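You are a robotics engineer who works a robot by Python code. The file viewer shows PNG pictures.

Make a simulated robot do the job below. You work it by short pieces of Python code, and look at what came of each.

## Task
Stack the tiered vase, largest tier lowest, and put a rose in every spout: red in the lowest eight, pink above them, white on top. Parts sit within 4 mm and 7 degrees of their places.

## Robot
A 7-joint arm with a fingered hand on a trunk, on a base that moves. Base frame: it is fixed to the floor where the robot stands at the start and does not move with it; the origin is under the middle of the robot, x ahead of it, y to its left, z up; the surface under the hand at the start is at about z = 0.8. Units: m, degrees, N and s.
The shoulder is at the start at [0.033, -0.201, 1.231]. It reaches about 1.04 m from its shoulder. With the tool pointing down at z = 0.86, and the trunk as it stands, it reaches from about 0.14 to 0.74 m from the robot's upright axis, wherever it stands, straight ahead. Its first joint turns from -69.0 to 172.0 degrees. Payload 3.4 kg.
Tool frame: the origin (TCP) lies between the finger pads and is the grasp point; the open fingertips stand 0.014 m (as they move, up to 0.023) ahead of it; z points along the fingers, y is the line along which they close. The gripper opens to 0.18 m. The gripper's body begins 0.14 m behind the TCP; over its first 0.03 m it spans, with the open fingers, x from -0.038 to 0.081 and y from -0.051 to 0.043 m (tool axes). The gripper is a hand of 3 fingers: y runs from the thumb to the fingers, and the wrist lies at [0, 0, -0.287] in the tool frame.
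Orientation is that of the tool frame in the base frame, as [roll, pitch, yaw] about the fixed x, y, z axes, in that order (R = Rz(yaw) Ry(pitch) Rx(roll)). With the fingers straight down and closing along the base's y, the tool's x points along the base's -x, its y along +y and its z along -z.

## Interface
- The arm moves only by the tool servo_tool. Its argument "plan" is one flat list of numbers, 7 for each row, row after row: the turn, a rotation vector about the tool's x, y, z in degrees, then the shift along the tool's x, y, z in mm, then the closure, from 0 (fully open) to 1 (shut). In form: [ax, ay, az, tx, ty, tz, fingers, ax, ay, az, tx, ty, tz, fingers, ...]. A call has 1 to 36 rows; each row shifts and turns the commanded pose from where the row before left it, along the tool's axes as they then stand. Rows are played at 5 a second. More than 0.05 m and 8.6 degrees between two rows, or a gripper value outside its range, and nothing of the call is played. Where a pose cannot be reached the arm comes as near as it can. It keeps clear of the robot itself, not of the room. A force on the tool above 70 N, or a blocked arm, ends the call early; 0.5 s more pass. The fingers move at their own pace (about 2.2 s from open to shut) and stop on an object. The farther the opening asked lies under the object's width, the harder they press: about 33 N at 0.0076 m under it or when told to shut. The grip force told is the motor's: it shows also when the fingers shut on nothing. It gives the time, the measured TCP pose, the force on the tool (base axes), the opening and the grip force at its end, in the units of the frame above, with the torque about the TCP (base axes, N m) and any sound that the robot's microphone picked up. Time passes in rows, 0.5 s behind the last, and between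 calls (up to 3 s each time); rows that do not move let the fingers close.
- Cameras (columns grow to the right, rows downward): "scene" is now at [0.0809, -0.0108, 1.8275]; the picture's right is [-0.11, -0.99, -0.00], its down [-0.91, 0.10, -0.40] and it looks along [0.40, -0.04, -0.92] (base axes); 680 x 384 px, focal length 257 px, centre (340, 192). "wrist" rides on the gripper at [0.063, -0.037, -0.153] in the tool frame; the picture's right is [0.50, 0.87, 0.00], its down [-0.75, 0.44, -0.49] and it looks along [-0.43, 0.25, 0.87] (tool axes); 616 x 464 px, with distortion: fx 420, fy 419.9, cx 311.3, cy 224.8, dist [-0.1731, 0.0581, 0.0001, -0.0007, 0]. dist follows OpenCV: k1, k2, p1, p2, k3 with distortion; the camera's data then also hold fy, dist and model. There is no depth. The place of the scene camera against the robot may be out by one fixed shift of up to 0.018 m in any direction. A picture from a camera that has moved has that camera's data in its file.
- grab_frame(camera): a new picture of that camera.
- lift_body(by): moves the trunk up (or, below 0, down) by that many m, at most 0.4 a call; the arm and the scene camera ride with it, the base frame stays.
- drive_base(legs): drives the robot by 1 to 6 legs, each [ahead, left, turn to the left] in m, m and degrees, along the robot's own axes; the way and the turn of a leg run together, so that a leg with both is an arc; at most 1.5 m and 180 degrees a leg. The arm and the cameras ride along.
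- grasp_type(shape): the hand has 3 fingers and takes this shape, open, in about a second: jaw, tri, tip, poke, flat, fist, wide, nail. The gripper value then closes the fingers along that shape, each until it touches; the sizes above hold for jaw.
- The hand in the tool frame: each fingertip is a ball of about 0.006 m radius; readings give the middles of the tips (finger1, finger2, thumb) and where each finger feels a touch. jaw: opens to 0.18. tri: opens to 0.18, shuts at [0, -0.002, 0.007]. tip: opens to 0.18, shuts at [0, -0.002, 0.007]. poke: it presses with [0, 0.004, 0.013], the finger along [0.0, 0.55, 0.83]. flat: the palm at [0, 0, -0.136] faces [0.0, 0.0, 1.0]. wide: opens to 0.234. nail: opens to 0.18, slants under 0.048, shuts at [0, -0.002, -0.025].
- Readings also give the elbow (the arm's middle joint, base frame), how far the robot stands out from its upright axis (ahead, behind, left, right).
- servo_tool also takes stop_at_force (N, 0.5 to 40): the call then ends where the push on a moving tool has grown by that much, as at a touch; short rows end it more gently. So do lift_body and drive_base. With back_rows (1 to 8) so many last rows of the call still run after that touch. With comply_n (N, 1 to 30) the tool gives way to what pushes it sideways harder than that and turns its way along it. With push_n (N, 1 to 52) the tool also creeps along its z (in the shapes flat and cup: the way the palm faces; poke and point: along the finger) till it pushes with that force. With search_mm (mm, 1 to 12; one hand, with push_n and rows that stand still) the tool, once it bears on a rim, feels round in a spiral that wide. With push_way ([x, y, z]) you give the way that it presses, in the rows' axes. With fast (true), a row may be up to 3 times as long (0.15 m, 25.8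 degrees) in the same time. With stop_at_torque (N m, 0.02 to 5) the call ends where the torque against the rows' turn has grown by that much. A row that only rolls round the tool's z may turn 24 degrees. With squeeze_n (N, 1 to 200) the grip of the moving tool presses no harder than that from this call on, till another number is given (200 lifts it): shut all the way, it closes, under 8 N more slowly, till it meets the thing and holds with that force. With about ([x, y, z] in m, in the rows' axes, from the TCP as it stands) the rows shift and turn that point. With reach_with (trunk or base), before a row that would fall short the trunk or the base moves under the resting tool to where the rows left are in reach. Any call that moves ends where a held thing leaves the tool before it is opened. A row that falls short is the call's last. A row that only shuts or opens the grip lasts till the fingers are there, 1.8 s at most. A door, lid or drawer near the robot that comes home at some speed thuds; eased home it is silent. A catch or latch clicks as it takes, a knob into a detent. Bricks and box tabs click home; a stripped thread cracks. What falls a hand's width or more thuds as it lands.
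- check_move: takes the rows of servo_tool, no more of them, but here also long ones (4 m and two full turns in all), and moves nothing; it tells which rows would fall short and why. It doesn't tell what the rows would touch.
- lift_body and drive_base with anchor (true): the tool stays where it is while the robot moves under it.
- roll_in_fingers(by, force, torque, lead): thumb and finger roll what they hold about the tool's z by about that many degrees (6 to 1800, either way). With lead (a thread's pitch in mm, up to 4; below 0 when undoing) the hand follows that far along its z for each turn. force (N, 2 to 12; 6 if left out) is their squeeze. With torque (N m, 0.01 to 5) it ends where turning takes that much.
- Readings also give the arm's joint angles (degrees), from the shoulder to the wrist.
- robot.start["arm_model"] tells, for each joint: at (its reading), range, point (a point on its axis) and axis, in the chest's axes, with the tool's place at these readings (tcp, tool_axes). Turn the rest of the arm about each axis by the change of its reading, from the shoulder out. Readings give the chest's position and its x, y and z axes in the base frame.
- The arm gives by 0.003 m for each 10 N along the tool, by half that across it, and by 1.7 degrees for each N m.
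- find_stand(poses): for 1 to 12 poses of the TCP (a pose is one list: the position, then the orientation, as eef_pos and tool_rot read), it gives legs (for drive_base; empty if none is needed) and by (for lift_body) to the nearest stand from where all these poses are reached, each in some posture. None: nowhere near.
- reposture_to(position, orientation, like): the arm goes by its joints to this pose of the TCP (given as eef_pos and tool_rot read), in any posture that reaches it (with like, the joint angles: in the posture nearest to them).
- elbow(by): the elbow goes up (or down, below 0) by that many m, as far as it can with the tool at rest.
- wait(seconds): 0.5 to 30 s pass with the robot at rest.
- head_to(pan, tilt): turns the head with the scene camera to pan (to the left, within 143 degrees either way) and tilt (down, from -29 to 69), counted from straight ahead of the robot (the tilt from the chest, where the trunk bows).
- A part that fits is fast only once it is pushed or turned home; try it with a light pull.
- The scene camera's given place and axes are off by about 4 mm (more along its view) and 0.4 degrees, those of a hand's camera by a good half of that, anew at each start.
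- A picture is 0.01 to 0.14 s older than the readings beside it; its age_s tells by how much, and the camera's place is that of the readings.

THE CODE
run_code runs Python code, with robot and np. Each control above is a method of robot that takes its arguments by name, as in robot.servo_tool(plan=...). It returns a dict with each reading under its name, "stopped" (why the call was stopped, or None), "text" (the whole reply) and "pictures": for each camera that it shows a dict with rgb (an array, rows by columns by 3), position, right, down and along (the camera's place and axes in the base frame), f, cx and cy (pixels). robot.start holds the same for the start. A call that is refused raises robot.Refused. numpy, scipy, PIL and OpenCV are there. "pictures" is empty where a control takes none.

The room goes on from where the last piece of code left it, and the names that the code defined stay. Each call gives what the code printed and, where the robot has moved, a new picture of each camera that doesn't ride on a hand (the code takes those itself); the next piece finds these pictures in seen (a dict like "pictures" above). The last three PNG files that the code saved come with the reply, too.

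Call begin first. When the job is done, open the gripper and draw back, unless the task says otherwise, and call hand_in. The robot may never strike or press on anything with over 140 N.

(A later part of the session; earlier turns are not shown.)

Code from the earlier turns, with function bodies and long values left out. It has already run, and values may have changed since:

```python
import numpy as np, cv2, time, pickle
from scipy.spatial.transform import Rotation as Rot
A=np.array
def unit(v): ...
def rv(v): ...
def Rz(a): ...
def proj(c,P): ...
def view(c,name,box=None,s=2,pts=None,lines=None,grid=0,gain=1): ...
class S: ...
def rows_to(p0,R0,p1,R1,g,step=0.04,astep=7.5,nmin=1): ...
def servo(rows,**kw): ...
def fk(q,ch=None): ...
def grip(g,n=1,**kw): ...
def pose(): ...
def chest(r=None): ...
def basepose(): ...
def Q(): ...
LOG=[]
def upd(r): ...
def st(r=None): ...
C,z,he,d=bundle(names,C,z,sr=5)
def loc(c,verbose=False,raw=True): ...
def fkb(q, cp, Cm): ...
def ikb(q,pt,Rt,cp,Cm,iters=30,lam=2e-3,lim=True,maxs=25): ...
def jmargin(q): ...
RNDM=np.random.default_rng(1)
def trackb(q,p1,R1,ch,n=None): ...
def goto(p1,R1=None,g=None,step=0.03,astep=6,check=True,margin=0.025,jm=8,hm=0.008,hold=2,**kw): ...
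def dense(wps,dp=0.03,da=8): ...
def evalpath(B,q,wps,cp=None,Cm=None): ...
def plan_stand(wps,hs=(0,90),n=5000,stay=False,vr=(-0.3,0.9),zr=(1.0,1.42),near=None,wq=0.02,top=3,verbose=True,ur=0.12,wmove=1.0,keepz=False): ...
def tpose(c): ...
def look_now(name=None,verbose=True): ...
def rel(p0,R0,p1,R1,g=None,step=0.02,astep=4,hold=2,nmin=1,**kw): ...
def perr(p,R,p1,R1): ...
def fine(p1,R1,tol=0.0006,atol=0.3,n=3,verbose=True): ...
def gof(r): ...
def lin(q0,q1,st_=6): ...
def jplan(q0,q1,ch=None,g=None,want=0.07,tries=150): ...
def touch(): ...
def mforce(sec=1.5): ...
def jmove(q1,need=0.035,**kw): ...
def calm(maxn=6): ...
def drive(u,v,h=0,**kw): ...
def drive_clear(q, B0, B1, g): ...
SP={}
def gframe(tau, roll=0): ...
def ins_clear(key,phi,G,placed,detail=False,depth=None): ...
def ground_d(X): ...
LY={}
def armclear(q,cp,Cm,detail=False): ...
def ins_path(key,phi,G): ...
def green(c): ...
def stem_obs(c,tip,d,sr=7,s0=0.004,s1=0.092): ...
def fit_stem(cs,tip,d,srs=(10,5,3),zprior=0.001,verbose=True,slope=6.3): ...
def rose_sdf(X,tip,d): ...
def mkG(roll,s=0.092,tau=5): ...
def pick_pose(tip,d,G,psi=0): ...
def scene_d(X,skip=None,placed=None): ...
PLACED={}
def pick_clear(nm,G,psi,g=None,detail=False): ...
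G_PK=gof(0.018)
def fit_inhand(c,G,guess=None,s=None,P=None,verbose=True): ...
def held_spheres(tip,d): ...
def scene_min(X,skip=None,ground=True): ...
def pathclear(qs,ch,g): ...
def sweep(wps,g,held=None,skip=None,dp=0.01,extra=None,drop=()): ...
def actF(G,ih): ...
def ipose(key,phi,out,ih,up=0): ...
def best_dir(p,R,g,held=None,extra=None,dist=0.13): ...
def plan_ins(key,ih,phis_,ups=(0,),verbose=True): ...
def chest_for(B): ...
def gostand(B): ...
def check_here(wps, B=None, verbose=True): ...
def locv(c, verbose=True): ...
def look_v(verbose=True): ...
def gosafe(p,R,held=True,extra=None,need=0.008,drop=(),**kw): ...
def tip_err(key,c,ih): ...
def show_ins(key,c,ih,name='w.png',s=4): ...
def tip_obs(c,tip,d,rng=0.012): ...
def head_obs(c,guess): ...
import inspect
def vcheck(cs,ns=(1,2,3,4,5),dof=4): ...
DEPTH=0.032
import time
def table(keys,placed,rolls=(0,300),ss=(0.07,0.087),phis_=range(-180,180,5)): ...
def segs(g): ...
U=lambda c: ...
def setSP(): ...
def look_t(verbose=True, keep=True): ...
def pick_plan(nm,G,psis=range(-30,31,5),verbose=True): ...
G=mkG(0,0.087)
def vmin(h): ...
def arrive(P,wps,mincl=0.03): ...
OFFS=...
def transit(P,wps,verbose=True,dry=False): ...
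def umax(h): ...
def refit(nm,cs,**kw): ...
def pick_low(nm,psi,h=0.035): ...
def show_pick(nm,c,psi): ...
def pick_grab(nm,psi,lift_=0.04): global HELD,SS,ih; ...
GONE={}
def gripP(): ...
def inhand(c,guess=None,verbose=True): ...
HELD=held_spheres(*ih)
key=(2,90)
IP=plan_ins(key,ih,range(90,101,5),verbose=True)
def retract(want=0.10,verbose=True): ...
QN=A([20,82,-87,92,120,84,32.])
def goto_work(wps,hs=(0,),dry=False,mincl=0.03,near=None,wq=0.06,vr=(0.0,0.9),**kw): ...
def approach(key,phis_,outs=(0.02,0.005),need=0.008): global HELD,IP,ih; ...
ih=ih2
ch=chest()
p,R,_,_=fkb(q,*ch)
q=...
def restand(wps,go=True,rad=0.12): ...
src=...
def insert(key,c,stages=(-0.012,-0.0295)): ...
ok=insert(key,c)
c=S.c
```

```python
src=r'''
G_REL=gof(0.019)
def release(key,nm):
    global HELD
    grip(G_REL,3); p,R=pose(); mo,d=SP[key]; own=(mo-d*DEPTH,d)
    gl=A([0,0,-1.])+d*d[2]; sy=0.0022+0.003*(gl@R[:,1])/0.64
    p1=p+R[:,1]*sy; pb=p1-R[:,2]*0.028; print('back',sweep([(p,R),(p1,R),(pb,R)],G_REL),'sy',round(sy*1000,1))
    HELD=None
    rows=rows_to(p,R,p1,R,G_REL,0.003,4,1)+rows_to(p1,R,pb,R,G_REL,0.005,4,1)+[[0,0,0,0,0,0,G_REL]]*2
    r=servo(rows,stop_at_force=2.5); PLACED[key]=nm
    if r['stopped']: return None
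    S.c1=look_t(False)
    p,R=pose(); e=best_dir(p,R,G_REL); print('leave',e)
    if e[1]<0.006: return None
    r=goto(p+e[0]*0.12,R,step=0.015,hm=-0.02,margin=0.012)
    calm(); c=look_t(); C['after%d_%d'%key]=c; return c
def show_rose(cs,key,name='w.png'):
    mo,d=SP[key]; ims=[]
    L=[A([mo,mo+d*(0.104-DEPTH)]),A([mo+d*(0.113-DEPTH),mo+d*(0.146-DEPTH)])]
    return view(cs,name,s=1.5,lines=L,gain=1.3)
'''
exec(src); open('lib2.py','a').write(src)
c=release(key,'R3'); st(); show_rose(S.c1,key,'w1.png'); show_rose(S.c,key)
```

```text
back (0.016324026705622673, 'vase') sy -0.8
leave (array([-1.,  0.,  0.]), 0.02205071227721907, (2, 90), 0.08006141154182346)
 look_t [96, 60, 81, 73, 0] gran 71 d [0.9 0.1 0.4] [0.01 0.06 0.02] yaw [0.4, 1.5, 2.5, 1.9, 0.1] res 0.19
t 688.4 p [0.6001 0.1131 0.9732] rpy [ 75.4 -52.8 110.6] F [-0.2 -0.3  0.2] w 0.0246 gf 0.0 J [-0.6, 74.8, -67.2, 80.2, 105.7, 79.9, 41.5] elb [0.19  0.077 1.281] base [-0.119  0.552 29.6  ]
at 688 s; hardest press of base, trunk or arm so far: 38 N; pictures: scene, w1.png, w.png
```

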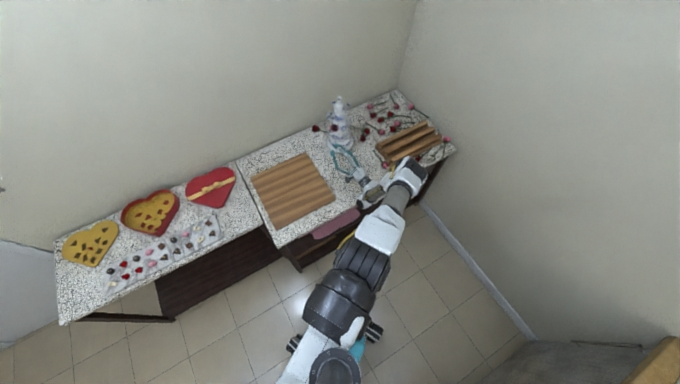

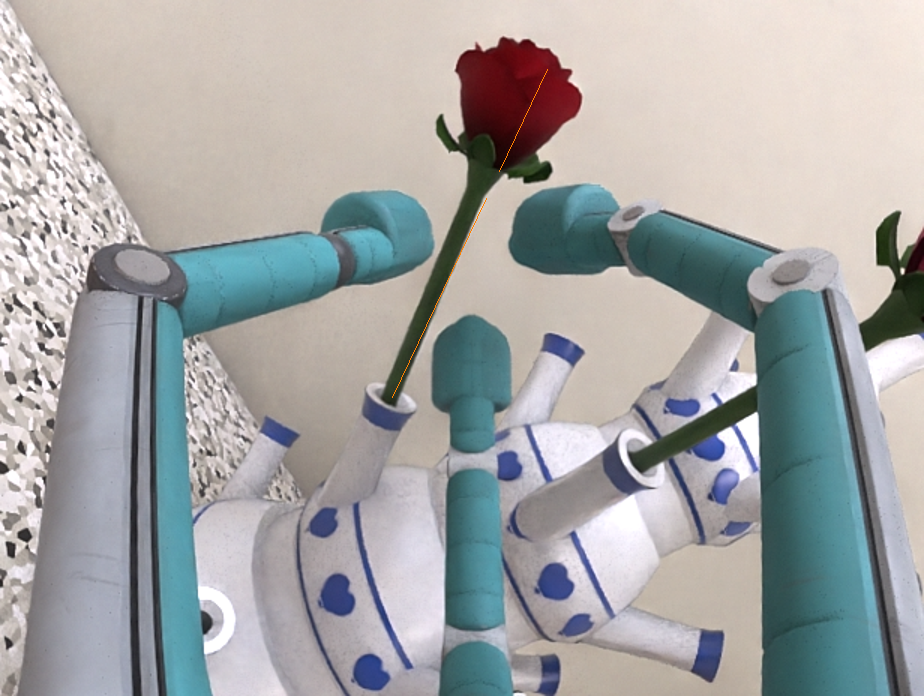

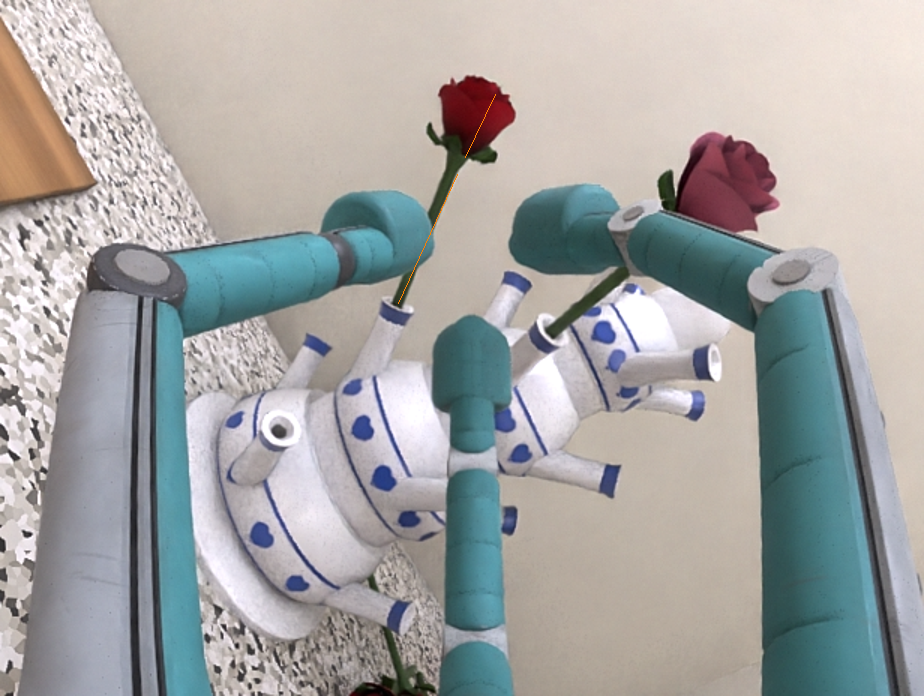

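```python
src=r'''
def prose(k):
    mo,d=SP[k]
    if k[0]==5: return mo-d*DEPTH,d
    d2=rv(unit(np.cross([0,0,1.],d))*3.0)@d; return mo-d*0.02-d2*(DEPTH-0.02),d2
def mkG(roll,s=0.087,tau=5,z=0.0085):
    sg=-1 if roll%120==0 else 1
    return dict(F=gframe(tau,roll),s=s,P=Rz(roll)@A([0,0.0028*sg,z]),g=0.945,roll=roll,sg=sg)
'''
for fn in ('scene_d','pathclear','ins_clear','look_t'):
    s_=inspect.getsource(globals()[fn]) if fn!='look_t' else open('lib2.py').read().split('def look_t')[1].split('def pick_plan')[0]
    if fn=='look_t': s_='def look_t'+s_
    assert 'SP[k][0]-SP[k][1]*DEPTH,SP[k][1]' in s_
    src+=s_.replace('SP[k][0]-SP[k][1]*DEPTH,SP[k][1]','*prose(k)')
src+=r'''
def pick_grab(nm,psi,lift_=0.04,sq=4):
    global ih,HELD,SS
    p,R=pick_pose(*LY[nm],G,psi)
    c=fine(p-R[:,2]*0.022,R,tol=0.0009,atol=0.5,n=2,verbose=False); p0,R0=tpose(c)
    r=rel(p0,R0,p,R,step=0.004,stop_at_force=2.5)
    if r['stopped']: st(); return False
    for i in range(3):
        c=look_now(verbose=False); p0,R0=tpose(c); e,a=perr(p0,R0,p,R); print('at stem',e,a)
        if (np.linalg.norm(e)<1.3 and abs(e@R[:,2])<0.6) or i==2: break
        rel(p0,R0,p,R,step=0.002,stop_at_force=2.5)
    if np.linalg.norm(e)>3: return False
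    S.pk0=c; t,d=LY[nm]; SS=float((p0+R0@G['P']-t)@d)
    grip(gof(0.0128),2,squeeze_n=sq); grip(1.0,5,squeeze_n=sq); print('w',S.r['gripper_width'],'gf',S.r['gripper_force'],touch(),(A(S.r['fingertips'])*1000).round(1).tolist(),'s',round(SS,4))
    p0,R0=pose(); r=rel(p0,R0,p0+A([0,0,lift_]),R0,step=0.005,stop_at_force=3)
    c=look_now(verbose=False); S.pk=c; ih=inhand(c); print(head_obs(c,(367,85)),'w',S.r['gripper_width'],touch())
    if ih is None: return False
    HELD=held_spheres(*ih); GONE[nm]=LY.pop(nm); return True
def gripP():
    zs=[t[2] for r in LOG[-2:] if r['gripper_width']<0.012 and r.get('touch') for t in r['touch'] if t is not None]
    z=0.007+(np.mean(zs)-0.0068)*1.25 if zs else 0.007
    return A([0,-0.0024,z])
'''
exec(src); open('lib2.py','a').write(src)
print(prose((2,90)))
for s_ in (0.074,0.078,0.082,0.087):
    G=mkG(0,s_); psi,wps=pick_plan('R2',G)
print(pathclear(Q()[None],chest(),S.g))
```

```text
(array([0.7514, 0.0621, 0.9087]), array([-0.0177,  0.6818,  0.7314]))
R2 psi 0 clear 9.1 R1 table 11.1 hover sweep (0.022405863270163535, 'vase')
R2 psi -5 clear 7.6 R1 table 10.5 hover sweep (0.03703122196375519, 'R1')
R2 psi 0 clear 4.6 R1 table 11.9 hover sweep (0.025585329622030258, 'vase')
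R2 psi 0 clear 0.1 R1 table 12.5 hover sweep (0.02625819155573845, 'vase')
[0.0544]
at 688 s; hardest press of base, trunk or arm so far: 38 N; pictures: none, as the robot has not moved
```

```python
src=r'''
QP=A([35,95,-99,60,-10,45,70.])
def to_pick(nm,hs,near=None,mincl=0.03,psis=range(-30,31,5),ret=True,**kw):
    global psi,wps
    psi,wps=pick_plan(nm,G,psis)
    if ret and pathclear(Q()[None],chest(),S.g)[0]<0.08: retract()
    r=goto_work(wps,hs=hs,near=QP if near is None else near,mincl=mincl,**kw); st()
    if r is None: return None
    return at_hover(nm)
def at_hover(nm):
    grip(G_PK,1); b=basepose(); upd(robot.head_to(pan=float(np.clip(np.degrees(np.arctan2(-0.1-b[1],0.7-b[0]))-b[2],-140,140)),tilt=60))
    c=look_now('h')
    if not refit(nm,[c]): show_pick(nm,c,psi); return None
    c=pick_low(nm,psi)
    if c is None: show_pick(nm,C['h'],psi); return None
    print(pick_clear(nm,G,psi,detail=False),{k:round(v*1000,1) for k,v in pick_clear(nm,G,psi,detail=True).items() if v<0.015}); show_pick(nm,c,psi); return c
'''
exec(src); open('lib2.py','a').write(src)
nm='R2'; G=mkG(0,0.08); c=to_pick(nm,(30,),mincl=0.015,psis=(-8,-5),vr=(-0.1,0.6))
```

```text
R2 psi -5 clear 6.6 R1 table 10.7 hover sweep (0.03649869223196553, 'R1')
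retract [-0.1   0.1   0.07] [0.068 0.127 0.144]
B [ 0.025  0.119 30.     1.41 ] q [  76.   67. -100.   48.  -73.   70.   67.] [ 62.  57. -99.  34. -64.  60.  60.] jm 32 cl 0.027
transit via [-0.12  0.55 29.6 ] [-0.15, -0.12, 0.1] [ 85. 100. -96.  83. -82.  79.  72.] clearance 0.109  drive 0.069
posture differs [  3.4  91.7 -57.6 105.8  46.1  89.2  36.4] [ 24.  91. -77. 104.  46.  89.  38.]
posture differs [ 31.7  98.  -65.2  96.5 -16.   83.4  53.1] [ 44.  96. -77.  94. -18.  84.  54.]
posture differs [ 62.8 100.9 -77.6  84.3 -78.   76.3  71.3] [ 85. 100. -96.  83. -82.  79.  72.]
from here: jm 33 cl 0.027 jump 7 [ 54.  57. -78.  35. -82.  67.  63.]
t 708.9 p [ 0.7757 -0.1421  0.9405] rpy [ 175.3   -1.  -149.6] F [-0.2 -0.1  0.6] w 0.0246 gf 0.0 J [63.4, 67.2, -77.7, 50.3, -85.9, 76.3, 70.5] elb [ 0.455 -0.258  1.324] base [ 0.029  0.125 29.9  ] 
loc n 271 d [-1.2  1.6  0.3] [-0.04 -0.04 -0.04] res px 0.06
stem n [27] tips [False] tip [836.1 -92.  802.5] az -147.1 slope 6.3 res 0.08 dia 4.7
R2 shift 1.5 mm, 2.0 deg
loc n 182 d [-1.2  0.4  0.1] [0.04 0.01 0.  ] res px 0.06
stem n [44, 26] tips [True, True] tip [838.5 -90.6 804.2] az -146.9 slope 6.3 res 0.15 dia 4.8
R2 shift 3.7 mm, 0.2 deg
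(7.6, 'head') {'table': 12.6, 'R1': 9.8, 'head': 7.6}
at 714 s; hardest press of base, trunk or arm so far: 38 N; pictures: scene, w.png
```

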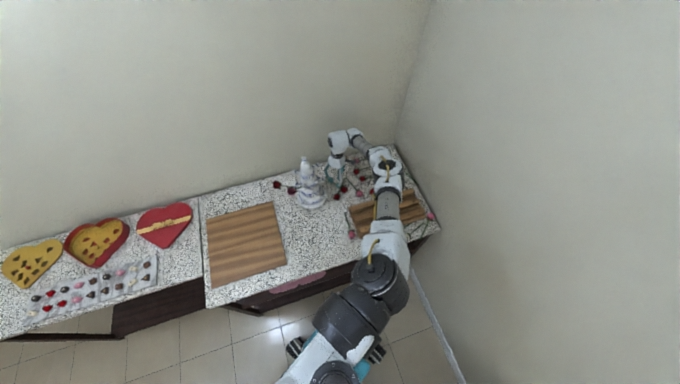

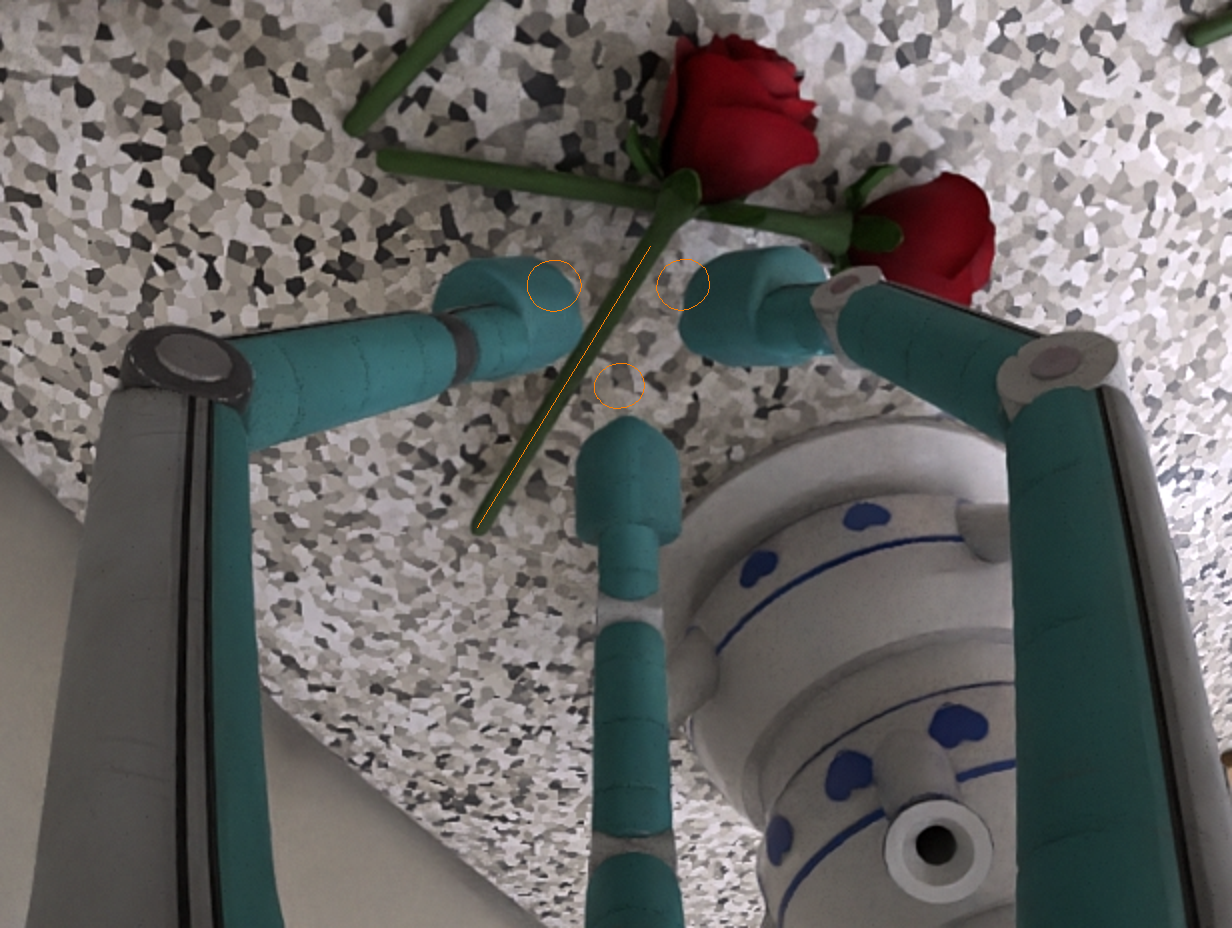

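```python
SURV=['r0','r1','r2','r3','a2','a3','a4','d0','d1','d2','d3','d4','p1a','p1b']
def sees(c,t,d):
    uv=proj(c,A([t,t+d*0.09])); return (uv>5).all() and (uv[:,0]<610).all() and (uv[:,1]<458).all() and ((t-c['position'])@c['along'])>0.1
def refit_all(nm):
    cs=[C['l'],C['h']]+[C[k] for k in SURV if k in C and C[k].get('nloc',0)>30 and sees(C[k],*LY[nm])]
    return refit(nm,cs,srs=(4,3,2.5),zprior=0.002)
refit_all(nm); t,d=LY[nm]; print((t+d*G['s']).round(4))
```

```text
stem not seen
[ 0.7718 -0.134   0.8129]
at 714 s; hardest press of base, trunk or arm so far: 38 N; pictures: none, as the robot has not moved
```

```python
for k in ['l','h']+SURV:
    if k in C: print(k,C[k].get('nloc'),sees(C[k],*LY[nm]),len(stem_obs(C[k],*LY[nm],4)),tip_obs(C[k],*LY[nm]))
```

```text
l 182 True 44 [238.1886 264.0933]
h 271 True 27 None
r0 454 True 42 None
r1 319 True 28 None
r2 229 False 0 None
r3 511 False 0 None
a2 None True 44 None
a3 None True 44 None
a4 None True 37 None
d0 None True 44 None
d1 None True 44 None
d2 None True 43 None
d3 None True 42 None
d4 None True 43 None
p1a 367 False 0 None
p1b 417 False 0 None
at 714 s; hardest press of base, trunk or arm so far: 38 N; pictures: none, as the robot has not moved
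```

```python
for ks in (['l','h'],['l','h','r0'],['l','h','r1'],['l','h','r0','r1'],['l','h','a2','a3','a4'],['l','h','d0','d1','d2','d3','d4']):
    for zp in (0.001,0.002):
        fs=fit_stem([C[k] for k in ks],*LY[nm],srs=(4,3,2.5),zprior=zp,verbose=False)
        print(ks,zp,None if fs is None else ((fs[0]*1000).round(1),((fs[0]+fs[1]*0.08)*1000).round(1),np.degrees(np.arcsin(fs[1][2])).round(1)))
```

```text
['l', 'h'] 0.001 (array([878. , -65.9, 802.5]), array([ 811.4, -109.4,  811.4]), np.float64(6.3))
['l', 'h'] 0.002 (array([873.6, -68.7, 802.6]), array([ 806.8, -112. ,  811.1]), np.float64(6.1))
stem not seen
['l', 'h', 'r0'] 0.001 None
stem not seen
['l', 'h', 'r0'] 0.002 None
stem not seen
['l', 'h', 'r1'] 0.001 None
stem not seen
['l', 'h', 'r1'] 0.002 None
stem not seen
['l', 'h', 'r0', 'r1'] 0.001 None
stem not seen
['l', 'h', 'r0', 'r1'] 0.002 None
stem not seen
['l', 'h', 'a2', 'a3', 'a4'] 0.001 None
stem not seen
['l', 'h', 'a2', 'a3', 'a4'] 0.002 None
['l', 'h', 'd0', 'd1', 'd2', 'd3', 'd4'] 0.001 (array([836. , -94.6, 811.5]), array([ 768.3, -137. ,  815.4]), np.float64(2.8))
['l', 'h', 'd0', 'd1', 'd2', 'd3', 'd4'] 0.002 (array([836. , -94.6, 811.5]), array([ 768.3, -137. ,  815.4]), np.float64(2.8))
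at 714 s; hardest press of base, trunk or arm so far: 38 N; pictures: none, as the robot has not moved
```

```python
src=inspect.getsource(fit_stem).replace("x[:3]*0.02,","x[:3]*0.02,(x[:3]@d)/(2.0 if any(t is not None for t in tps) else 0.3),")
exec(src); open('lib2.py','a').write(src)
for k in ['a2','a3','a4','d0','d1','d2','d3','d4']:
    c_=loc(C[k],verbose=True,raw=False); print(k,c_['position'].round(3),c_['along'].round(2))
    if c_['nloc']>30: C[k]=c_
for ks in (['l','h'],['l','h','r0','r1'],['l','h','a2','a3','a4'],['l','h','d0','d1','d2','d3','d4']):
    fs=fit_stem([C[k] for k in ks],*LY[nm],srs=(4,3,2.5),zprior=0.002,verbose=False)
    print(ks,None if fs is None else ((fs[0]*1000).round(1),((fs[0]+fs[1]*0.08)*1000).round(1),np.degrees(np.arcsin(fs[1][2])).round(1)))
```

```text
loc n 780 d [0. 0. 0.] [-0.01  0.   -0.  ] res px 0.04
a2 [ 0.519 -0.182  1.233] [ 0.46  0.2  -0.87]
loc n 463 d [ 0.  -0.  -0.1] [ 0. -0.  0.] res px 0.04
a3 [ 0.444 -0.311  1.204] [ 0.5  -0.01 -0.87]
loc n 463 d [-0.   0.  -0.1] [-0.01 -0.01 -0.  ] res px 0.04
a4 [ 0.41  -0.295  1.206] [ 0.5  -0.02 -0.87]
loc n 746 d [-0. -0. -0.] [-0. -0. -0.] res px 0.04
d0 [ 0.753 -0.035  1.201] [-0.    0.17 -0.99]
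loc n 673 d [-0.  0. -0.] [-0. -0. -0.] res px 0.04
d1 [ 0.734 -0.053  1.183] [ 0.05  0.1  -0.99]
loc n 648 d [ 0.  0. -0.] [0. 0. 0.] res px 0.04
d2 [0.587 0.012 1.145] [ 0.51 -0.   -0.86]
loc n 431 d [ 0.  0. -0.] [-0. -0.  0.] res px 0.04
d3 [0.53  0.124 1.072] [ 0.67 -0.37 -0.64]
loc n 400 d [-0.  0. -0.] [-0. -0. -0.] res px 0.04
d4 [ 0.497 -0.093  1.048] [ 0.77  0.29 -0.57]
['l', 'h'] (array([838.7, -90.6, 804.6]), array([ 771.9, -133.9,  812.8]), np.float64(5.9))
['l', 'h', 'r0', 'r1'] (array([832.8, -98.5, 818.4]), array([ 764.5, -140.1,  818.3]), np.float64(-0.1))
['l', 'h', 'a2', 'a3', 'a4'] (array([833.5, -97.2, 815.4]), array([ 765.4, -139.1,  816.7]), np.float64(0.9))
['l', 'h', 'd0', 'd1', 'd2', 'd3', 'd4'] (array([835.9, -94.7, 811.5]), array([ 768.2, -137.1,  815.4]), np.float64(2.8))
at 714 s; hardest press of base, trunk or arm so far: 38 N; pictures: none, as the robot has not moved
```

```python
t1,d1=A([0.8328,-0.0985,0.8184]),unit(A([-0.0683,-0.0416,0]))
for ks in (['l','h'],['r0','r1','a2','a3','a4','d0','d1','d2','d3','d4'],['l','h','r0','r1','a2','a3','a4','d0','d1','d2','d3','d4']):
    fs=fit_stem([C[k] for k in ks],t1,d1,srs=(5,3,2.5),zprior=0.02)
    print(((fs[0]+fs[1]*0.08)*1000).round(1))
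```

```text
stem n [44, 28] tips [True, False] tip [836.5 -93.4 809.4] az -148.0 slope 2.3 res 0.12 dia 4.8
[ 768.8 -135.8  812.7]
stem n [40, 29, 44, 44, 36, 44, 44, 44, 44, 44] tips [True, False, True, True, True, True, True, True, True, True] tip [838.2 -95.7 808.6] az -149.0 slope 4.1 res 0.11 dia 4.5
[ 769.8 -136.8  814.4]
stem n [44, 28, 40, 29, 44, 44, 36, 44, 44, 44, 44, 44] tips [True, False, True, False, True, True, True, True, True, True, True, True] tip [838.2 -95.7 808.6] az -149.2 slope 4.6 res 0.17 dia 4.5
[ 769.6 -136.5  815.1]
at 714 s; hardest press of base, trunk or arm so far: 38 N; pictures: none, as the robot has not moved
```

```python
src=inspect.getsource(fit_stem) if False else open('lib2.py').read()
src='def fit_stem'+src.split('def fit_stem')[-1]
src=src.replace("slope=6.3):","slope=6.3,tipz=0.8025):").replace("(T[2]-0.8025)","(T[2]-tipz)")
exec(src); open('lib2.py','a').write(src)
LY[nm]=fit_stem([C['l'],C['h']],*fs,srs=(8,4,3),zprior=0.0003,slope=4.2,tipz=0.8086); t,d=LY[nm]; print(((t+d*0.08)*1000).round(1))
print({k:round(v*1000,1) for k,v in pick_clear(nm,G,psi,detail=True).items() if v<0.025})
ok=pick_grab(nm,psi); print(ok); st(); view(S.pk,'w.png',s=2,gain=1.3)
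```

```text
stem n [44, 27] tips [True, False] tip [836.8 -93.  808.5] az -147.5 slope 4.2 res 0.13 dia 4.8
[ 769.5 -135.8  814.3]
{'vase': 21.9, 'table': 14.0, 'R1': 7.5, 'head': 7.6}
at stem [ 1.3  0.9 -0.7] [-0.06  0.17 -0.2 ]
at stem [-0.3  0.3 -0.2] [-0.08  0.15 -0.17]
w 0.0073 gf 3.4 {'touch': [[0.0054, 0.0003, 0.0069], [-0.0044, -0.0003, 0.0066], [-0.0005, -0.0063, 0.0068]]} [[5.6, 4.2, 5.0], [-6.2, 3.4, 7.2], [-0.7, -11.5, 6.2]] s 0.0801
inhand n 31 tip True [-80.1  -4.6   5.9] yaw 0.6 dtau -6.0 dx [-0.  -1.3  0.3] tip px [226.  309.4]
(array([407.2,  87. ]), 9973) w 0.0064 {'touch': [[0.0047, 0.0004, 0.0072], [-0.0042, 0.002, 0.0065], [-0.0007, -0.0061, 0.0074]]}
True
t 722.3 p [ 0.7683 -0.1342  0.8634] rpy [ 175.     0.8 -148.2] F [-0.3 -0.4  0.9] w 0.0064 gf 4.3 J [54.0, 62.6, -75.9, 44.9, -83.2, 66.8, 65.9] elb [ 0.456 -0.242  1.295] base [ 0.029  0.125 29.9  ]
at 722 s; hardest press of base, trunk or arm so far: 38 N; pictures: scene, w.png
```

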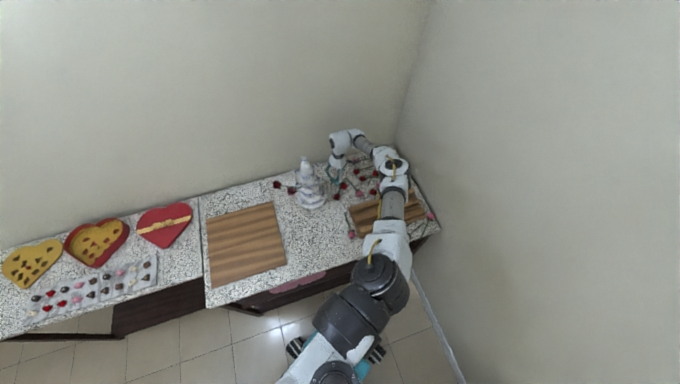

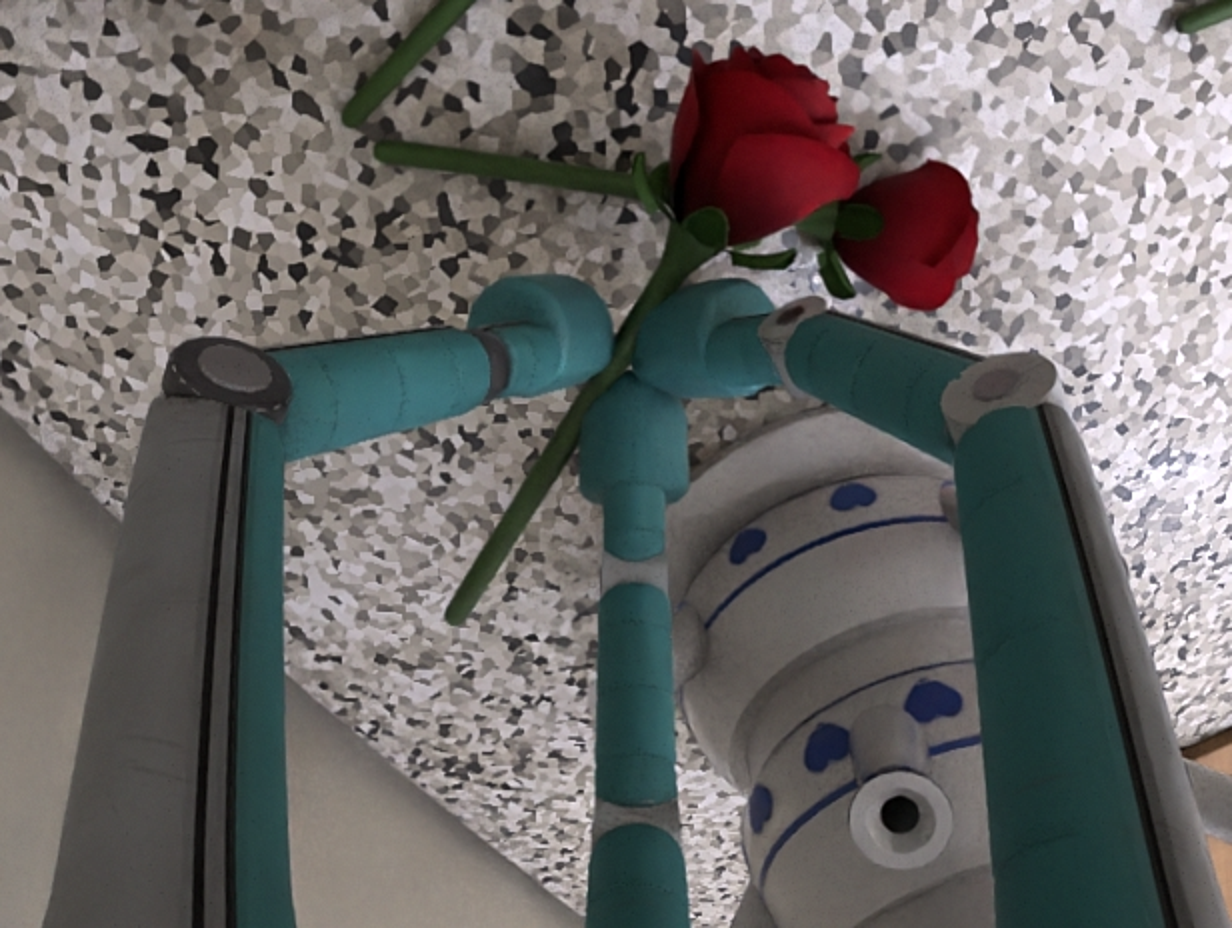

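```python
p,R=pose(); r=gosafe(p+A([-0.01,-0.04,0.08]),R,need=0.002); calm()
c=look_now(verbose=False); ih=inhand(c,ih); print(S.r['gripper_width'],touch()); HELD=held_spheres(*ih)
key=(1,45); IP=plan_ins(key,ih,range(70,101,5))
for hs in ((30,),(0,),(60,)):
    P=plan_stand(IP['wps'],hs=hs,keepz=True,near=QN,top=2,wq=0.06,vr=(0.0,0.9))
```

```text
goto error [-0.0003 -0.0024 -0.0033] 0.14142134726242733
inhand n 31 tip True [-80.1  -4.5   5.6] yaw 0.6 dtau -6.4 dx [-0.  -1.3  0.3] tip px [226.  309.9]
0.0063 {'touch': [[0.0041, 0.0013, 0.0065], [-0.0032, 0.0011, 0.0079], [0.0003, -0.0054, 0.0069]]}
[(70, 0, -12, (2, 90)), (75, 0, -2, (2, 90)), (80, 0, 6, (2, 90)), (85, 0, 13, 'vase'), (90, 0, 18, 'vase'), (95, 0, 10, 'board'), (100, 0, -8, 'board')]
phi 90 up 0 clear 17.9 vase in (array([-0.4472,  0.8944,  0.    ]), 0.021336036294698716, 'vase', 0.068419413189096) out (array([0.    , 0.8944, 0.4472]), 0.017388883372940093, 'own', 0.059629696439026346)
B [ 0.014  0.58  30.     1.409] q0 [  9.  40. -20.  80. 128.  83. -27.] q1 [ 11.  41. -19.  81. 130.  82. -29.] jm 32 cl 0.027 jump 6 sc 27.5
B [ 0.005  0.556 30.     1.409] q0 [ 11.  35. -17.  79. 124.  81. -30.] q1 [ 12.  36. -16.  79. 125.  80. -32.] jm 34 cl 0.027 jump 6 sc 27.1
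B [0.087 0.638 0.    1.409] q0 [ 34.  30. -57.  75. 130.  81. -25.] q1 [ 35.  31. -56.  75. 131.  79. -27.] jm 33 cl 0.027 jump 8 sc 26.8
B [0.087 0.647 0.    1.409] q0 [ 34.  31. -57.  75. 130.  80. -25.] q1 [ 36.  31. -56.  75. 132.  79. -26.] jm 32 cl 0.027 jump 8 sc 26.8
B [-0.06   0.41  60.     1.409] q0 [ -2.  28.  20.  77. 116.  80. -34.] q1 [ -2.  30.  21.  78. 118.  79. -36.] jm 35 cl 0.027 jump 5 sc 22.2
B [-0.085  0.3   60.     1.409] q0 [ 16.  23.  17.  63. 105.  79. -35.] q1 [ 17.  24.  18.  64. 106.  78. -37.] jm 36 cl 0.027 jump 5 sc 21.8
at 724 s; hardest press of base, trunk or arm so far: 38 N; pictures: scene
```

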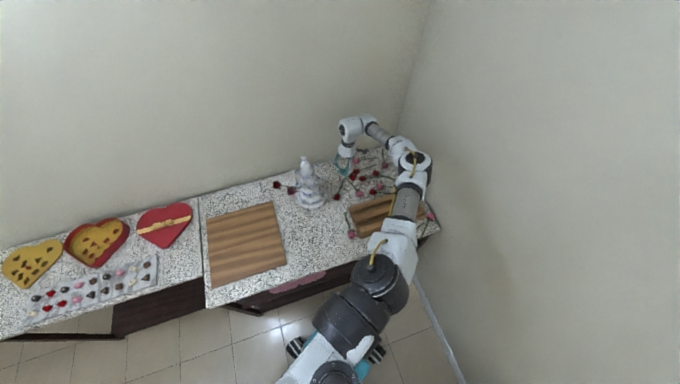

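```python
src=r'''
def to_ins(key,phis_,hs,near,mincl=0.03,**kw):
    global IP,ih,HELD
    IP=plan_ins(key,ih,phis_,verbose=False); print('phi',IP['phi'],'clear',round(IP['c']*1000,1),IP['ein'].round(2),IP['eout'].round(2))
    if pathclear(Q()[None],chest(),S.g)[0]<0.08 or pose()[0][0]>0.62: retract()
    r=goto_work(IP['wps'],hs=hs,near=near,mincl=mincl,**kw); st()
    if r is None: return None
    return at_pre()
def at_pre():
    global ih,HELD
    b=basepose(); upd(robot.head_to(pan=float(np.clip(np.degrees(np.arctan2(-0.1-b[1],0.7-b[0]))-b[2],-140,140)),tilt=60))
    c=look_t(); i2=inhand(c,ih); print(head_obs(c,(367,85)),S.r['gripper_width'],S.r['gripper_force'],touch()); view(c,'w.png',s=1.5,gain=1.3)
    if i2 is None or not S.tipseen: print('check the rose'); return None
    ih=i2; HELD=held_spheres(*ih); return c
'''
exec(src); open('lib2.py','a').write(src)
c=to_ins(key,(83,87,91),(30,),A([9,50,-25,80,125,83,-20.]),mincl=0.025,vr=(0.3,0.8))
```

```text
phi 91 clear 18.9 [-0.45  0.89  0.  ] [0.   0.89 0.45]
retract [-0.26  0.1   0.07] [0.042 0.084 0.084]
B [ 0.013  0.595 30.     1.402] q [  9.  40. -18.  81. 128.  83. -27.] [ 10.  42. -17.  80. 129.  81. -29.] jm 32 cl 0.024
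poor stand
t 727.6 p [ 0.4986 -0.076   1.0116] rpy [ 174.8    1.1 -148.2] F [0.  0.2 0.6] w 0.0063 gf 3.7 J [51.2, 97.8, -72.4, 118.9, -91.7, 66.5, 109.4] elb [ 0.326 -0.38   1.425] base [ 0.029  0.125 29.9  ]
at 728 s; hardest press of base, trunk or arm so far: 38 N; pictures: scene
```

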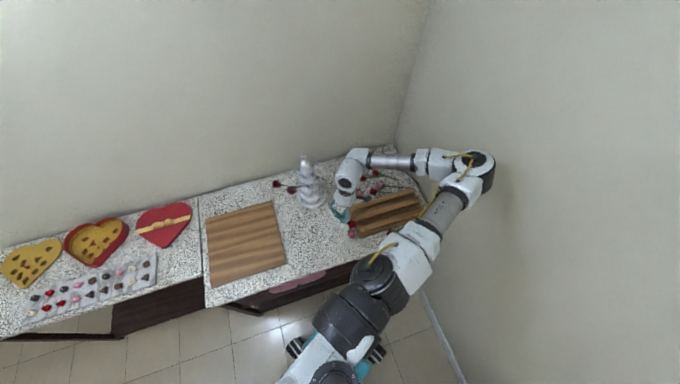

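```python
c=to_ins(key,(87,),(30,),A([9,50,-25,80,125,83,-20.]),mincl=0.025,vr=(0.3,0.8))
```

```text
phi 87 clear 15.0 [-0.45  0.89  0.  ] [0.   0.89 0.45]
B [-0.016  0.542 30.     1.402] q [ 14.  38. -21.  79. 130.  81. -30.] [ 15.  40. -20.  79. 131.  79. -32.] jm 32 cl 0.038
no transit
t 727.6 p [ 0.4986 -0.076   1.0116] rpy [ 174.8    1.1 -148.2] F [0.  0.2 0.6] w 0.0063 gf 3.7 J [51.2, 97.8, -72.4, 118.9, -91.7, 66.5, 109.4] elb [ 0.326 -0.38   1.425] base [ 0.029  0.125 29.9  ]
at 728 s; hardest press of base, trunk or arm so far: 38 N; pictures: none, as the robot has not moved
```

```python
def dbg(P,wps):
    b=basepose(); q0=Q(); print('here',pathclear(q0[None],chest(),S.g))
    for x in ([b[0]-0.12,b[1]],[-0.08,0.3],[-0.08,0.5],[-0.18,0.35],[-0.18,0.55],[-0.18,0.15]):
        print(x,round(drive_clear(q0,b,[*x,b[2]],S.g),3),round(drive_clear(q0,[*x,b[2]],[*x,P['B'][2]],S.g),3))
    ch1=chest_for(P['B']); pf,Rf,_,_=fk(P['q'],ch1)
    for off in OFFS:
        qs,e=trackb(P['q'],pf+A(off)+1e-6,Rf,ch1); qm=qs[-1]
        print(off,qm.round(0),round(e,4),jmargin(qm).round(0),sweep([(wps[0][0]+A(off),wps[0][1]),wps[0]],S.g,HELD,dp=0.02),pathclear(qm[None],ch1,S.g).round(3))
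dbg(S.P,IP['wps']); print(IP['wps'][0][0])
```

```text
here [0.0821]
[np.float64(-0.09127298183335462), np.float64(0.12482951745181599)] 0.082 0.082
[-0.08, 0.3] 0.082 0.141
[-0.08, 0.5] 0.082 0.141
[-0.18, 0.35] 0.082 0.145
[-0.18, 0.55] 0.082 0.145
[-0.18, 0.15] 0.082 0.107
[0, 0, 0] [ 14.  38. -21.  79. 130.  81. -30.] 0.0 34.0 (0.07365297774861734, 'board') [0.058]
[-0.12, 0, 0.08] [ -4.  48. -16. 113. 134.  99. -39.] 0.0 16.0 (0.05281454153930568, (2, 90)) [0.074]
[0, 0, 0.14] [ 13.  48. -15.  99. 140.  88. -46.] 0.0 24.0 (0.026303733213859072, (2, 90)) [0.039]
[-0.16, 0, 0] [ -7.  43. -21. 106. 128.  98. -30.] 0.0 17.0 (0.06821019401556709, (2, 90)) [0.058]
[-0.2, -0.08, 0.06] [-25.  57.  -9. 121. 137. 102. -26.] 0.0 13.0 (0.031107671829366235, (2, 90)) [0.038]
[-0.25, 0, 0.1] [-19.  51. -17. 133. 127. 113. -39.] 0.0 2.0 (0.05862323955033614, (2, 90)) [0.117]
[-0.15, -0.12, 0.1] [-27.  64.  -1. 118. 146.  97. -24.] 0.0 18.0 (-0.0039218144528374585, (3, 135)) [-0.022]
[-0.15, 0.12, 0.1] [  7.  36. -27. 116. 123. 108. -50.] 0.0 7.0 (0.07365297774861734, 'board') [0.096]
[-0.25, 0.1, 0.15] [ -2.  41. -29. 136. 116. 119. -58.] 0.0 -4.0 (0.07109968123413984, (2, 90)) [0.103]
[-0.3, -0.05, 0.0] [-28.  48. -20. 122. 123. 108. -22.] 0.0 7.0 (0.05510723007627874, (2, 90)) [0.058]
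[0.7942 0.2346 0.948 ]
at 728 s; hardest press of base, trunk or arm so far: 38 N; pictures: none, as the robot has not moved
```

```python
src=r'''
def carry_cands(q,ch1,wps,n=160,keep=9):
    pf,Rf,_,_=fk(q,ch1); O=np.vstack([A(OFFS,float),np.c_[RNDM.uniform(-0.32,0.02,n),RNDM.uniform(-0.16,0.2,n),RNDM.uniform(0,0.22,n)]]); Y=np.r_[np.zeros(len(OFFS)),RNDM.uniform(-30,30,n)*(RNDM.random(n)<0.6)]
    N=len(O); qs=np.tile(q,(N,1)); cp=np.tile(ch1[0],(N,1)); Cm=np.tile(ch1[1],(N,1,1)); jm=np.full(N,99.); cl=np.full(N,9.)
    for t in np.linspace(0.1,1,10):
        Rt=Rot.from_euler('z',(Y*t)[:,None],degrees=True).as_matrix()@Rf
        qs,e=ikb(qs,pf+O*t,Rt,cp,Cm,iters=3,lim=False); jm=np.minimum(jm,np.where(e<1e-3,jmargin(qs),-99)); cl=np.minimum(cl,armclear(qs,cp,Cm))
    pc=pathclear(qs,ch1,S.g); c0=armclear(q[None],*ch1)[0]
    ok=(jm>16)&(cl>min(0.04,c0-0.002))&(pc>0.05); sc=np.minimum(pc,0.11)+0.001*np.minimum(jm,26)-0.03*np.linalg.norm(O,axis=1)-1e-4*np.abs(Y)-0.06*O[:,0]
    out=[]
    for i in np.argsort(-sc):
        if not ok[i] or any(np.linalg.norm(O[i]-o[1])<0.06 for o in out): continue
        if sweep([(wps[0][0]+O[i],Rz(Y[i])@wps[0][1]),wps[0]],S.g,HELD,dp=0.02)[0]<0.03: continue
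        out.append((qs[i],O[i],Y[i]))
        if len(out)>=keep: break
    return out
def transit(P,wps,verbose=True,dry=False):
    B=P['B']; b=basepose(); q=P['q']; ch1=chest_for(B); opts=[]; q0=Q()
    turn=abs(B[2]-b[2])>3; h1=B[2] if turn else b[2]; Bt=[B[0],B[1],h1]
    same=lambda a,c:np.hypot(a[0]-c[0],a[1]-c[1])<0.012 and abs(a[2]-c[2])<1.5
    dc=lambda q,a,c:1 if same(a,c) else drive_clear(q,a,c,S.g)
    pts=[b[:2],B[:2],[B[0]-0.15,B[1]],[b[0]-0.12,b[1]],[-0.08,0.3],[-0.08,max(B[1],0.2)],[-0.08,0.5],[-0.18,0.35],[-0.18,0.55],[-0.18,0.15]]
    pts=[x for x in pts if x[1]>=(0.14 if b[2]<40 else -0.05) and -0.22<=x[0]<=(-0.02 if turn else 1)]
    C0={i:dc(q0,b,[*x,b[2]]) for i,x in enumerate(pts)}
    CT={i:dc(q0,[*x,b[2]],[*x,h1]) for i,x in enumerate(pts) if C0[i]>=0.04}
    for qm,off,yw in carry_cands(q,ch1,wps):
        for i,x in enumerate(pts):
            if C0[i]<0.04: continue
            for first in ((True,False) if turn else (False,)):
                Bm=[*x,h1 if first else b[2]]
                if first and CT[i]<0.04: continue
                chm=chest_for(Bm); ends=pathclear(A([q0,qm]),chm,S.g)
                if ends[1]<0.07 or ends[0]<0.04: continue
                c2=dc(qm,Bm,Bt)
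                if c2<0.04: continue
                c1=pathclear(lin(q0,qm),chm,S.g).min(); cd=min(c2,C0[i],CT[i] if first else 1)
                opts.append([0.5*min(ends.min(),0.10)+min(cd,0.08)-0.006*(C0[i]<1)-0.006*(c2<1)-0.01*np.linalg.norm(off),Bm,qm,np.r_[off,yw].round(2),c1,first,cd,chm])
    if not opts: print('no transit'); return False
    opts.sort(key=lambda o:-(o[0]+0.6*min(o[4],0.09))); opts=opts[:4]
    for o in opts:
        if o[4]<0.09: o[4]=jplan(q0,o[2],o[7],want=0.09,tries=40)[1]-0.003
    sc,Bm,qm,off,c1,first,c2,_=max(opts,key=lambda o:o[0]+min(o[4],0.09))
    if verbose: print('transit via',np.round(Bm,2),off,qm.round(0),'clearance',round(c1,3),'turn first' if first else '','drive',round(c2,3))
    if dry or c1<0.04: return False
    if not gostand([Bm[0],Bm[1],b[2]]): return False
    if first and not gostand(Bm): return False
    if not jmove(qm,need=0.04,want=0.09): return False
    calm(); return True
'''
exec(src); open('lib2.py','a').write(src)
t0=time.time(); c=to_ins(key,(87,),(30,),A([9,50,-25,80,125,83,-20.]),mincl=0.025,vr=(0.3,0.8)); print(time.time()-t0)
```

```text
phi 87 clear 15.0 [-0.45  0.89  0.  ] [0.   0.89 0.45]
B [ 0.006  0.524 30.     1.402] q [ 11.  36. -18.  83. 127.  82. -33.] [ 12.  37. -17.  84. 128.  81. -35.] jm 33 cl 0.038
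transit via [ 0.01  0.52 29.9 ] [-0.04  0.09  0.07 14.51] [  4.  42. -20. 107. 131.  83. -42.] clearance 0.105  drive 0.082
refused it found no way there; nothing moved [ 20.  60. -38. 111.  57.  78.   9.]
refused it found no way there; nothing moved [ 27.  68. -46. 113.  33.  75.  25.]
refused it found no way there; nothing moved [ 21.  61. -40. 112.  57.  77.   8.]
from here: jm 32 cl 0.038 jump 6 [ 11.  35. -16.  82. 126.  80. -36.]
t 748.8 p [0.7942 0.2353 0.9492] rpy [ 91.1 -49.5  48. ] F [ 0.5  0.  -0.3] w 0.0058 gf 4.2 J [9.8, 33.4, -17.6, 81.1, 124.1, 80.6, -33.0] elb [0.301 0.225 1.092] base [ 0.006  0.526 29.9  ] 
 look_t [54, 61, 68, 0, 24] gran 122 d [-0.  -0.4  0.2] [ 0.02  0.   -0.  ] yaw [0.4, 1.4, 2.2, 1.9, 0.1] res 0.22
inhand n 27 tip True [-80.1  -2.4  12.5] yaw -0.9 dtau -2.8 dx [-0.  -1.3  0.2] tip px [232.  302.5]
(array([376.8,  70.7]), 6676) 0.0058 4.2 {'touch': [None, [-0.0029, 0.0015, 0.0076], [0.0004, -0.0055, 0.0092]]}
67.85999917984009
at 750 s; hardest press of base, trunk or arm so far: 38 N; pictures: scene, w.png
```

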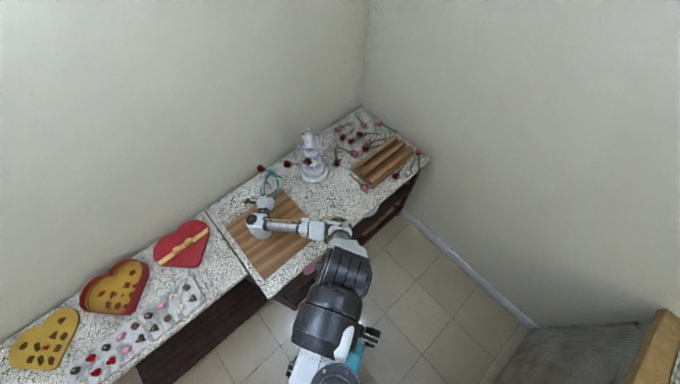

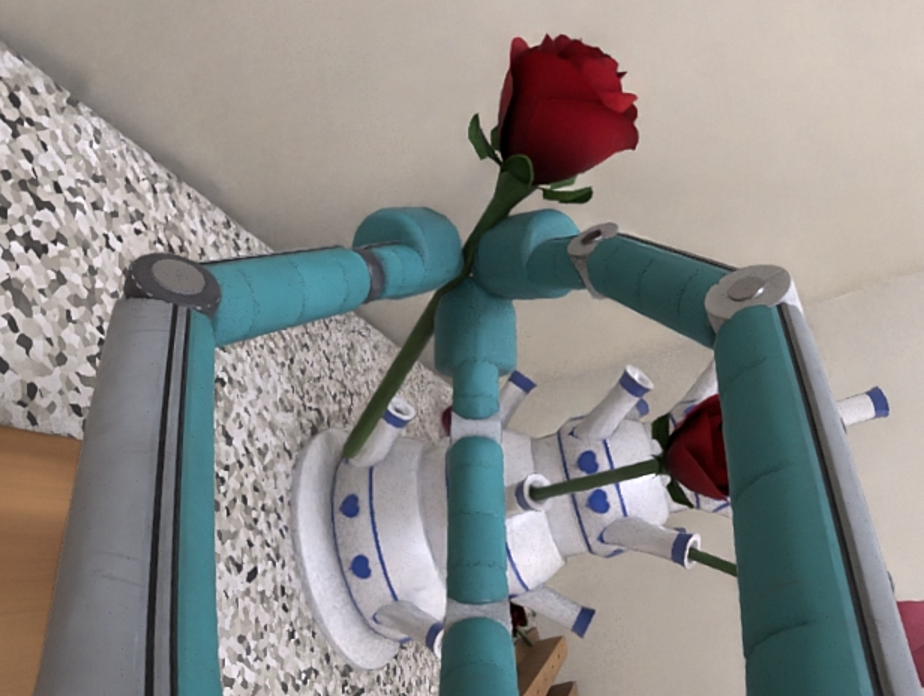

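```python
c=approach(key,(84,87,90),outs=(0.006,)); print(touch())
if c is not None:
    e=tip_err(key,c,ih)
    if np.linalg.norm(e[1])<0.003:
        ok=insert(key,c); print(ok,touch()); c=S.c; view(c,'w1.png',s=1.5,gain=1.3)
st()
```

```text
[(84, 0, 9, (2, 90)), (87, 0, 14, (2, 90)), (90, 0, 18, (2, 90))]
phi 90 up 0 clear 18.3 (2, 90) in (array([-0.4472,  0.8944,  0.    ]), 0.02123960343003273, 'vase', 0.07365297774861745) out (array([0.    , 0.8944, 0.4472]), 0.01743360574759918, 'own', 0.06154428853835194)
from here: jm 32 cl 0.042 jump 6 [ 15.  32. -16.  77. 125.  82. -35.]
 look_t [48, 35, 50, 21, 0] gran 67 d [ 0.  -0.   0.1] [ 0.03 -0.01  0.  ] yaw [0.3, 1.1, 1.6, 2.4, 0.1] res 0.18
inhand n 30 tip True [-80.   -2.2  14.1] yaw -1.1 dtau -1.7 dx [-0.  -1.3  0.2] tip px [233.  300.7]
 look_t [45, 32, 35, 26, 0] gran 71 d [ 0.1 -0.3  0. ] [ 0.02 -0.03  0.01] yaw [0.3, 0.8, 2.2, 1.9, 0.1] res 0.25
inhand n 29 tip True [-80.   -2.2  14. ] yaw -1.1 dtau -1.8 dx [-0.  -1.3  0.2] tip px [232.8 300.8]
out 6.2 [ 1.1 -1.5  0.2] ang 0.3 w 0.0057 4.4
{'touch': [None, [-0.0022, 0.0022, 0.0082], [0.0001, -0.0046, 0.0092]]}
out -11.1 [-0.9  0.7  0.1] F ax -0.09 lat 0.33 head (array([376.6,  70.6]), 6708) 0.0057
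out -29.3 [-0.  -0.3  0.2] F ax 0.13 lat 0.13 head (array([376.7,  70.3]), 6581) 0.0057
out -30.4 [ 0.6 -0.2 -0.3] F ax 0.10 lat 0.21 head (array([375.3,  69.1]), 6541)
out -30.9 [-1.   0.6  0.3] F ax 1.11 lat 0.31 head (array([377.1,  68.6]), 6607)
True {'touch': [[0.0029, 0.002, 0.0081], None, [0.0007, -0.0044, 0.0091]]}
t 766.1 p [0.8284 0.0969 0.9091] rpy [ 94.1 -51.1  40.3] F [0.6 1.3 1.2] w 0.0058 gf 3.6 J [13.2, 37.1, -12.4, 61.9, 126.4, 68.7, -22.1] elb [0.323 0.216 1.113] base [ 0.006  0.526 29.9  ]
at 766 s; hardest press of base, trunk or arm so far: 38 N; pictures: scene, w.png, w1.png
```

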